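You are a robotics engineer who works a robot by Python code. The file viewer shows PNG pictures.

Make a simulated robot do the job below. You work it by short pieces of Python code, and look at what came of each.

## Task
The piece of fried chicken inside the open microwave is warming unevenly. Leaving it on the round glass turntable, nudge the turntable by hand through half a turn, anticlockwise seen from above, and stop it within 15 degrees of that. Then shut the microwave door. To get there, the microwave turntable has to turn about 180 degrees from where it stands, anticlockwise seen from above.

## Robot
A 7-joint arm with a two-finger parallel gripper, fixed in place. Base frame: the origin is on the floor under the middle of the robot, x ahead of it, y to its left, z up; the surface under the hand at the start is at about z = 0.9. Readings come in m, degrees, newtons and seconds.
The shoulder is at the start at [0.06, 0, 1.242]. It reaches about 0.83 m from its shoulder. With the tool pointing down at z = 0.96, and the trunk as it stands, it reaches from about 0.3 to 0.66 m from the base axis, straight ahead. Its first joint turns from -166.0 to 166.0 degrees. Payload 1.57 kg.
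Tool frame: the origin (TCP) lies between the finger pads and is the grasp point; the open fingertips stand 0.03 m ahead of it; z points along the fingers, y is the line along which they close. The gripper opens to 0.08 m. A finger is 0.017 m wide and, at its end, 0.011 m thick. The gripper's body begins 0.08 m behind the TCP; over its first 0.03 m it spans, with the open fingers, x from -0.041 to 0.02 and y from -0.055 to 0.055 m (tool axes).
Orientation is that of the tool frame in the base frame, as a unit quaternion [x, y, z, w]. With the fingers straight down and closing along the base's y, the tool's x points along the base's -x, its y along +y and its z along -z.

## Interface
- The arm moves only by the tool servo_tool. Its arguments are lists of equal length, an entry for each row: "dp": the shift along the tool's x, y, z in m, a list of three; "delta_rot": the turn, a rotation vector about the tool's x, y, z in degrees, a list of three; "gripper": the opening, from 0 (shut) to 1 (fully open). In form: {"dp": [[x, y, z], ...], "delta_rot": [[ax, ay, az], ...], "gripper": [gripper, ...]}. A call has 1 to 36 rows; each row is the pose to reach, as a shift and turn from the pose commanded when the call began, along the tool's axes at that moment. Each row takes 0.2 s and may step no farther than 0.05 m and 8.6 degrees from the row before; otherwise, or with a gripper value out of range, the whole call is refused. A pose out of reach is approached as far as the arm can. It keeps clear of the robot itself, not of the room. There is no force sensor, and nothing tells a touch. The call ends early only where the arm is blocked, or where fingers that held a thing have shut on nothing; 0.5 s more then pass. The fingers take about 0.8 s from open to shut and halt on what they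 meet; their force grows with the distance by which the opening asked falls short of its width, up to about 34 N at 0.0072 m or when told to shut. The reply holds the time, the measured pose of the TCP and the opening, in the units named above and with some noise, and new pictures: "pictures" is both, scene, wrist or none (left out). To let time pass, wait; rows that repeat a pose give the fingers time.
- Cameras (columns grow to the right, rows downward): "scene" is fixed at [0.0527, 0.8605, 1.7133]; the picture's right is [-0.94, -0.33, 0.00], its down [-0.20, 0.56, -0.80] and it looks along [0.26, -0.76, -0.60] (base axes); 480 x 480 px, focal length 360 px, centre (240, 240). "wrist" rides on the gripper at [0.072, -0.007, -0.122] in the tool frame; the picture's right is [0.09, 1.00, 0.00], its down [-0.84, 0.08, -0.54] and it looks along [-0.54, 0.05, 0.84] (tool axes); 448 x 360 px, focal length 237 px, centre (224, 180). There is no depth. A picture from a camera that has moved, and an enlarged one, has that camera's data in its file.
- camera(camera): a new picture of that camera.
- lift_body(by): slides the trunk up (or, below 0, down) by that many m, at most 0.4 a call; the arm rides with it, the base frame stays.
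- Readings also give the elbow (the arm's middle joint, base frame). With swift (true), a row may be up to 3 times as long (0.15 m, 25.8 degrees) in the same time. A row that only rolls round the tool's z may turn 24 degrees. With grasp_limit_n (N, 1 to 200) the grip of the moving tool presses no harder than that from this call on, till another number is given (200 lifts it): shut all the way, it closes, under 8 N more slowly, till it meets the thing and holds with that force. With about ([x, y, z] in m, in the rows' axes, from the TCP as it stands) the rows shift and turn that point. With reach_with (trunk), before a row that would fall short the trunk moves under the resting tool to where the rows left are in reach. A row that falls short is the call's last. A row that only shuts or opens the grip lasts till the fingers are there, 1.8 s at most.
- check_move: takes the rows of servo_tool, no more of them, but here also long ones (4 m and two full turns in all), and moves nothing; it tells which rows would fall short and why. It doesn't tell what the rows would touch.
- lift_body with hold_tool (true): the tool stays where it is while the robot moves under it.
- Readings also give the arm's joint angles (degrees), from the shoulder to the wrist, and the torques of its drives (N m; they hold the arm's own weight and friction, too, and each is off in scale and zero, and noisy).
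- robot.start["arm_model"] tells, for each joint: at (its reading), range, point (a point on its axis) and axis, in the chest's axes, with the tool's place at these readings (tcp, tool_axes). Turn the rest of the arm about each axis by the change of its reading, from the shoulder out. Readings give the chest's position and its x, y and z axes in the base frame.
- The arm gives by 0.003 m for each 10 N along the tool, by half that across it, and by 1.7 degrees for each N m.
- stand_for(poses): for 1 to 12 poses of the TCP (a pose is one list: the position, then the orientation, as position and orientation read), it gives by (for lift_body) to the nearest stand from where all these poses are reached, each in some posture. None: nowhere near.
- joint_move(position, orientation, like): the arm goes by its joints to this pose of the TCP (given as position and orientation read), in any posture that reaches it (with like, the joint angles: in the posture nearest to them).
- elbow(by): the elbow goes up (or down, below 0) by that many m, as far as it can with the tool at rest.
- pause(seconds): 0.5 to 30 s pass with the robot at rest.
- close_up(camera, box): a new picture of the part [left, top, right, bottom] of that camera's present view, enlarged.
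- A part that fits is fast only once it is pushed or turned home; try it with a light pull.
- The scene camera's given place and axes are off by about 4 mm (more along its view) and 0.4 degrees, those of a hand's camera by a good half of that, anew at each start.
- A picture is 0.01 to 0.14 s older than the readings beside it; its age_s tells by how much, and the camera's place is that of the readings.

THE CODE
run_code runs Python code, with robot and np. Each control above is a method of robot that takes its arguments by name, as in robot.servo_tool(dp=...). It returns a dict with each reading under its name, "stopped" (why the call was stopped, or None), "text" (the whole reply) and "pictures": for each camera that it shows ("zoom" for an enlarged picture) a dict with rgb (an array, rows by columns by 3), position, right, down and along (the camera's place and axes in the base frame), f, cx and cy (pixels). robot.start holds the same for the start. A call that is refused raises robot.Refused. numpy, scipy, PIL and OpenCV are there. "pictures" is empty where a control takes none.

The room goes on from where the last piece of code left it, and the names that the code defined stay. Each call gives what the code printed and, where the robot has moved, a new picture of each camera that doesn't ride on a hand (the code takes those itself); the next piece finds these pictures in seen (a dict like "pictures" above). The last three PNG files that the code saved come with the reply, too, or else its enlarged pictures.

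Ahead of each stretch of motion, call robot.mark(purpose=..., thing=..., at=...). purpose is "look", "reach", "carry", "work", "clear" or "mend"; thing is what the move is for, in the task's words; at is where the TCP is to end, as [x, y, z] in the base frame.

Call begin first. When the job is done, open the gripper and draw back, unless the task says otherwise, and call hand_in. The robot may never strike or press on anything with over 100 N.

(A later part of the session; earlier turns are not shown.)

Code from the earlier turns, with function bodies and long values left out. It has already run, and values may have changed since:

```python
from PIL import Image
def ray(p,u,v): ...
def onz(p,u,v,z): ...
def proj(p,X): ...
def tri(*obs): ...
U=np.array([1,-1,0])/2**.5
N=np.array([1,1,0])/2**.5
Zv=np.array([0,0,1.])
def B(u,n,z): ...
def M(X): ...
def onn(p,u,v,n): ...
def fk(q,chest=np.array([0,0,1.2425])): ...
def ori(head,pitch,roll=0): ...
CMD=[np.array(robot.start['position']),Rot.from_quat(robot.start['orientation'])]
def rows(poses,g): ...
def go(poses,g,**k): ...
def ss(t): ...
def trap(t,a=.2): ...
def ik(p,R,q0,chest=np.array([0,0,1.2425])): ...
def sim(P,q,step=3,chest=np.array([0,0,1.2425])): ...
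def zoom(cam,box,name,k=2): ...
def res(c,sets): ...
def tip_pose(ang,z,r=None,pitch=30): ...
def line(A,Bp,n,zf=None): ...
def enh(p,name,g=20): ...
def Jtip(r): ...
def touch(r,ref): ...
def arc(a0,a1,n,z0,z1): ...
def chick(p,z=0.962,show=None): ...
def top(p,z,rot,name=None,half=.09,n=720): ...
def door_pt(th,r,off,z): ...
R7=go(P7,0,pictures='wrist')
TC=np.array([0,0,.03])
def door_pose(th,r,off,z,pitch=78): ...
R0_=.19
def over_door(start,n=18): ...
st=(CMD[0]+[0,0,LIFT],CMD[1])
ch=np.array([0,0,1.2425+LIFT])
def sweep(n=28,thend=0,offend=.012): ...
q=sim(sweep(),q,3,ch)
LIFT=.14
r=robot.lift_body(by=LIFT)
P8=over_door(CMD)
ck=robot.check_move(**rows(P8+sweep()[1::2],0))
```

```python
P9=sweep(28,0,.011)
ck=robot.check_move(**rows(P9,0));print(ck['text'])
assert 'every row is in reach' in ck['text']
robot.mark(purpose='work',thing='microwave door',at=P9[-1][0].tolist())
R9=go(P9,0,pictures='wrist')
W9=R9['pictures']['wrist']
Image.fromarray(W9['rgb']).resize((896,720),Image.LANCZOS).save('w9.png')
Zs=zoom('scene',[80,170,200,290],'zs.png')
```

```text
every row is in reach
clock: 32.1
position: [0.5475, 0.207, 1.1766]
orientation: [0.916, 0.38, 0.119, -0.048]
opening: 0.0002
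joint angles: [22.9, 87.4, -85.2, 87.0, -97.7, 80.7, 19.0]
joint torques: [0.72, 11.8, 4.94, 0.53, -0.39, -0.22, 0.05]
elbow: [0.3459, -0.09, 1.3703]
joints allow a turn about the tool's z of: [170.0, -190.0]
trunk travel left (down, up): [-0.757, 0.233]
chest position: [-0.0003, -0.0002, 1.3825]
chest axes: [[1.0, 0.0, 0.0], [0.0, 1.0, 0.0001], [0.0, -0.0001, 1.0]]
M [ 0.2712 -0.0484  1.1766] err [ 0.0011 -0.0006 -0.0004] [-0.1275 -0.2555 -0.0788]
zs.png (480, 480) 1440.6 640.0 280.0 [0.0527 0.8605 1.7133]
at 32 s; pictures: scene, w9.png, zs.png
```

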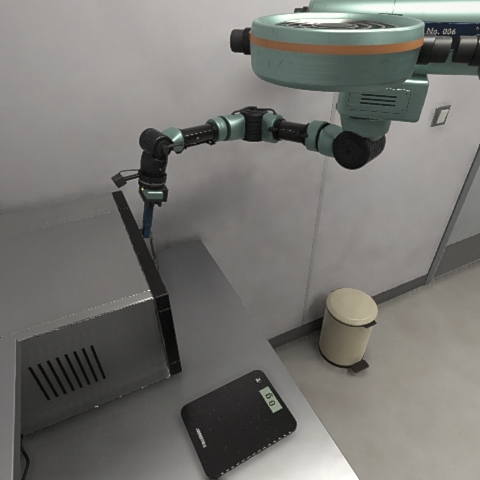

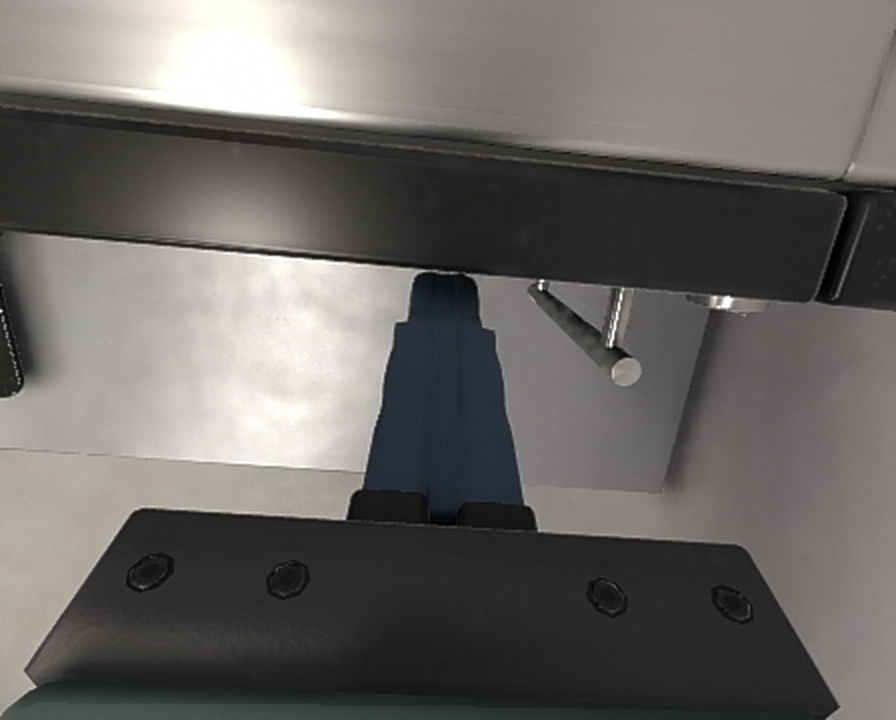

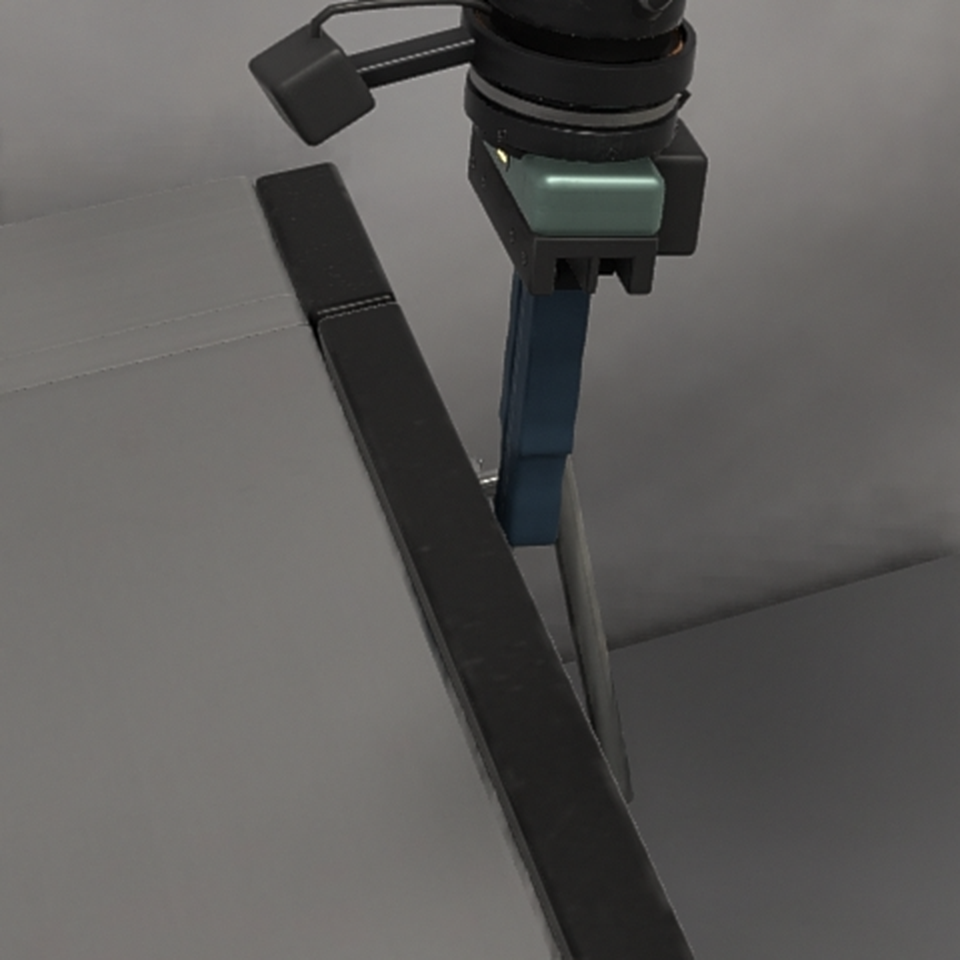

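```python
Za=zoom('wrist',[348,80,448,160],'za.png')
Zb=zoom('wrist',[185,110,260,170],'zb.png')
print([M(onz(W9,u/2,v/2,1.185)) for u,v in [(10,231),(400,266),(810,301),(835,304),(890,309)]])
```

```text
za.png (448, 360) 1062.2 -555.5 448.8 [0.5694 0.2399 1.3121]
zb.png (448, 360) 1416.3 233.0 418.9 [0.5694 0.2399 1.3121]
[array([ 0.1567, -0.0258,  1.185 ]), array([ 0.2554, -0.026 ,  1.185 ]), array([ 0.3686, -0.0257,  1.185 ]), array([ 0.376 , -0.0259,  1.185 ]), array([ 0.3921, -0.026 ,  1.185 ])]
at 32 s; pictures: za.png, zb.png
```

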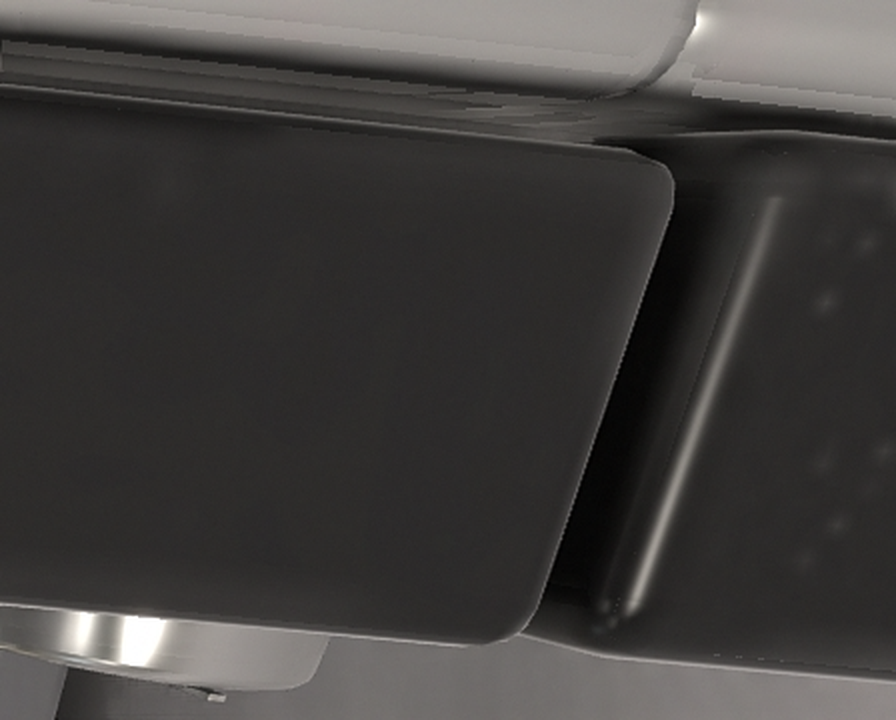

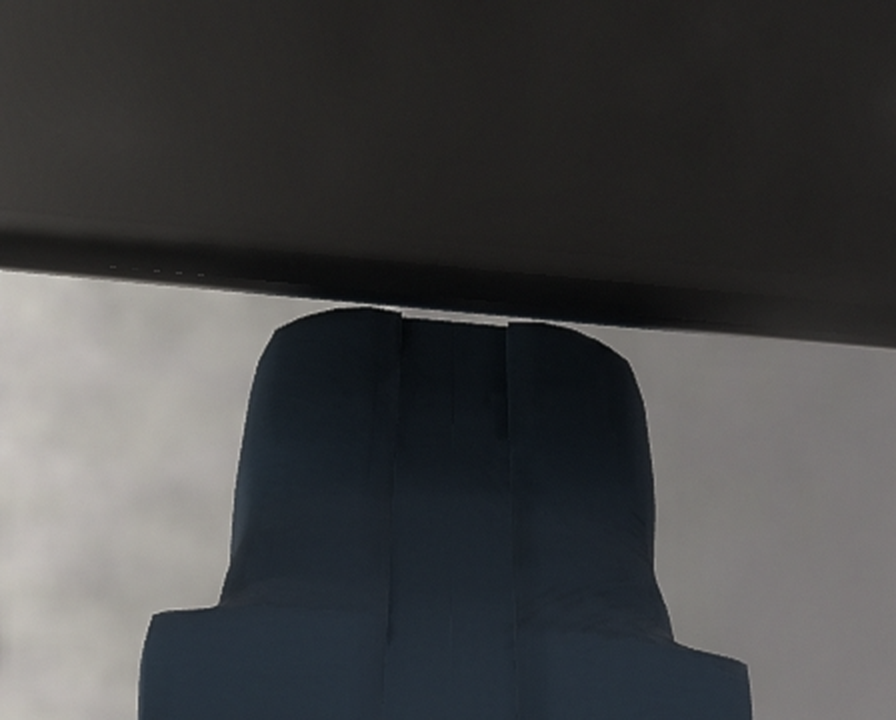

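```python
P10=line(CMD,(CMD[0]-.08*N-.01*U+.10*Zv,CMD[1]),8)
robot.mark(purpose='clear',thing='microwave door',at=P10[-1][0].tolist())
R10=go(P10,[0,0,.15,.35,.55,.75,.9,1],pictures='wrist')
Image.fromarray(R10['pictures']['wrist']['rgb']).resize((896,720),Image.LANCZOS).save('w10.png')
Zs=zoom('scene',[60,170,280,390],'zs.png')
```

```text
clock: 34.1
position: [0.4841, 0.1587, 1.2785]
orientation: [0.916, 0.379, 0.119, -0.051]
opening: 0.08
joint angles: [34.8, 94.8, -73.9, 104.0, -87.6, 90.8, 25.2]
joint torques: [0.55, 9.61, 4.66, -0.37, -0.41, -0.23, 0.0]
elbow: [0.3239, -0.1437, 1.419]
joints allow a turn about the tool's z of: [150.0, -190.0]
trunk travel left (down, up): [-0.757, 0.233]
chest position: [0.0002, 0.0003, 1.3825]
chest axes: [[1.0, 0.0, 0.0], [0.0, 1.0, 0.0], [0.0, 0.0, 1.0]]
M [ 0.2605 -0.1274  1.2785] err [0.0013 0.0006 0.0015] [ 0.1736 -0.1193  0.0677]
zs.png (480, 480) 785.8 392.7 152.7 [0.0527 0.8605 1.7133]
at 34 s; pictures: scene, w10.png, zs.png
```

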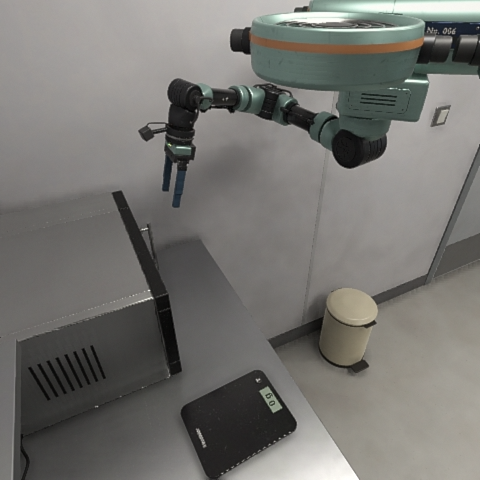

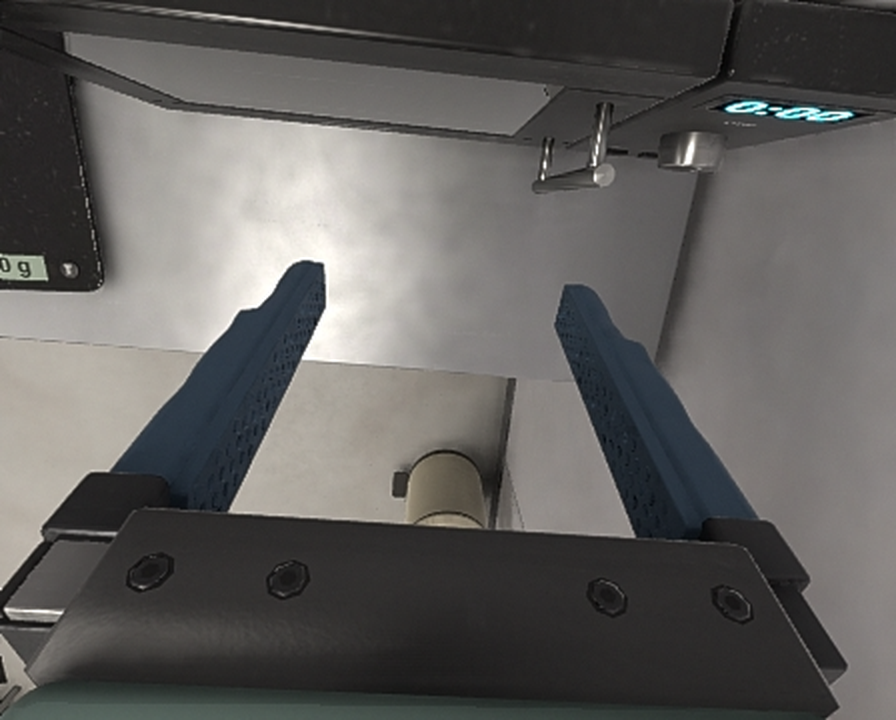

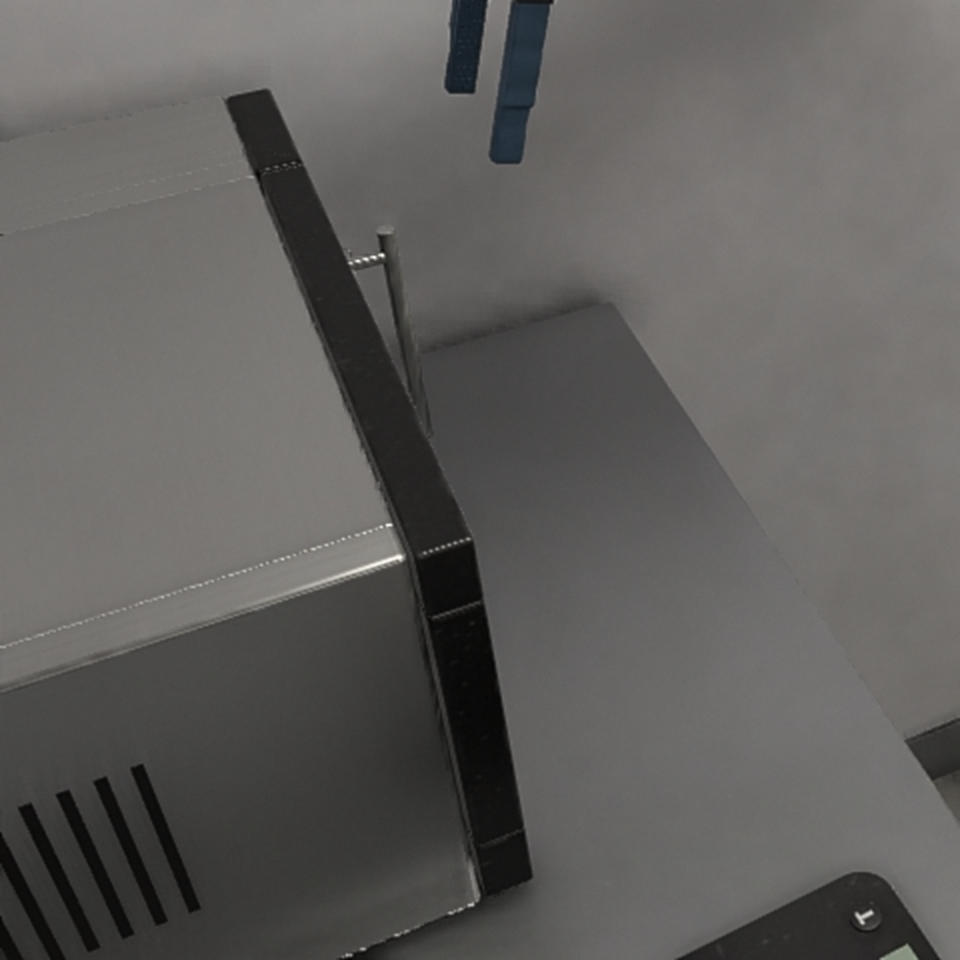

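Request:
hand_in()

```text
Handed in.
```

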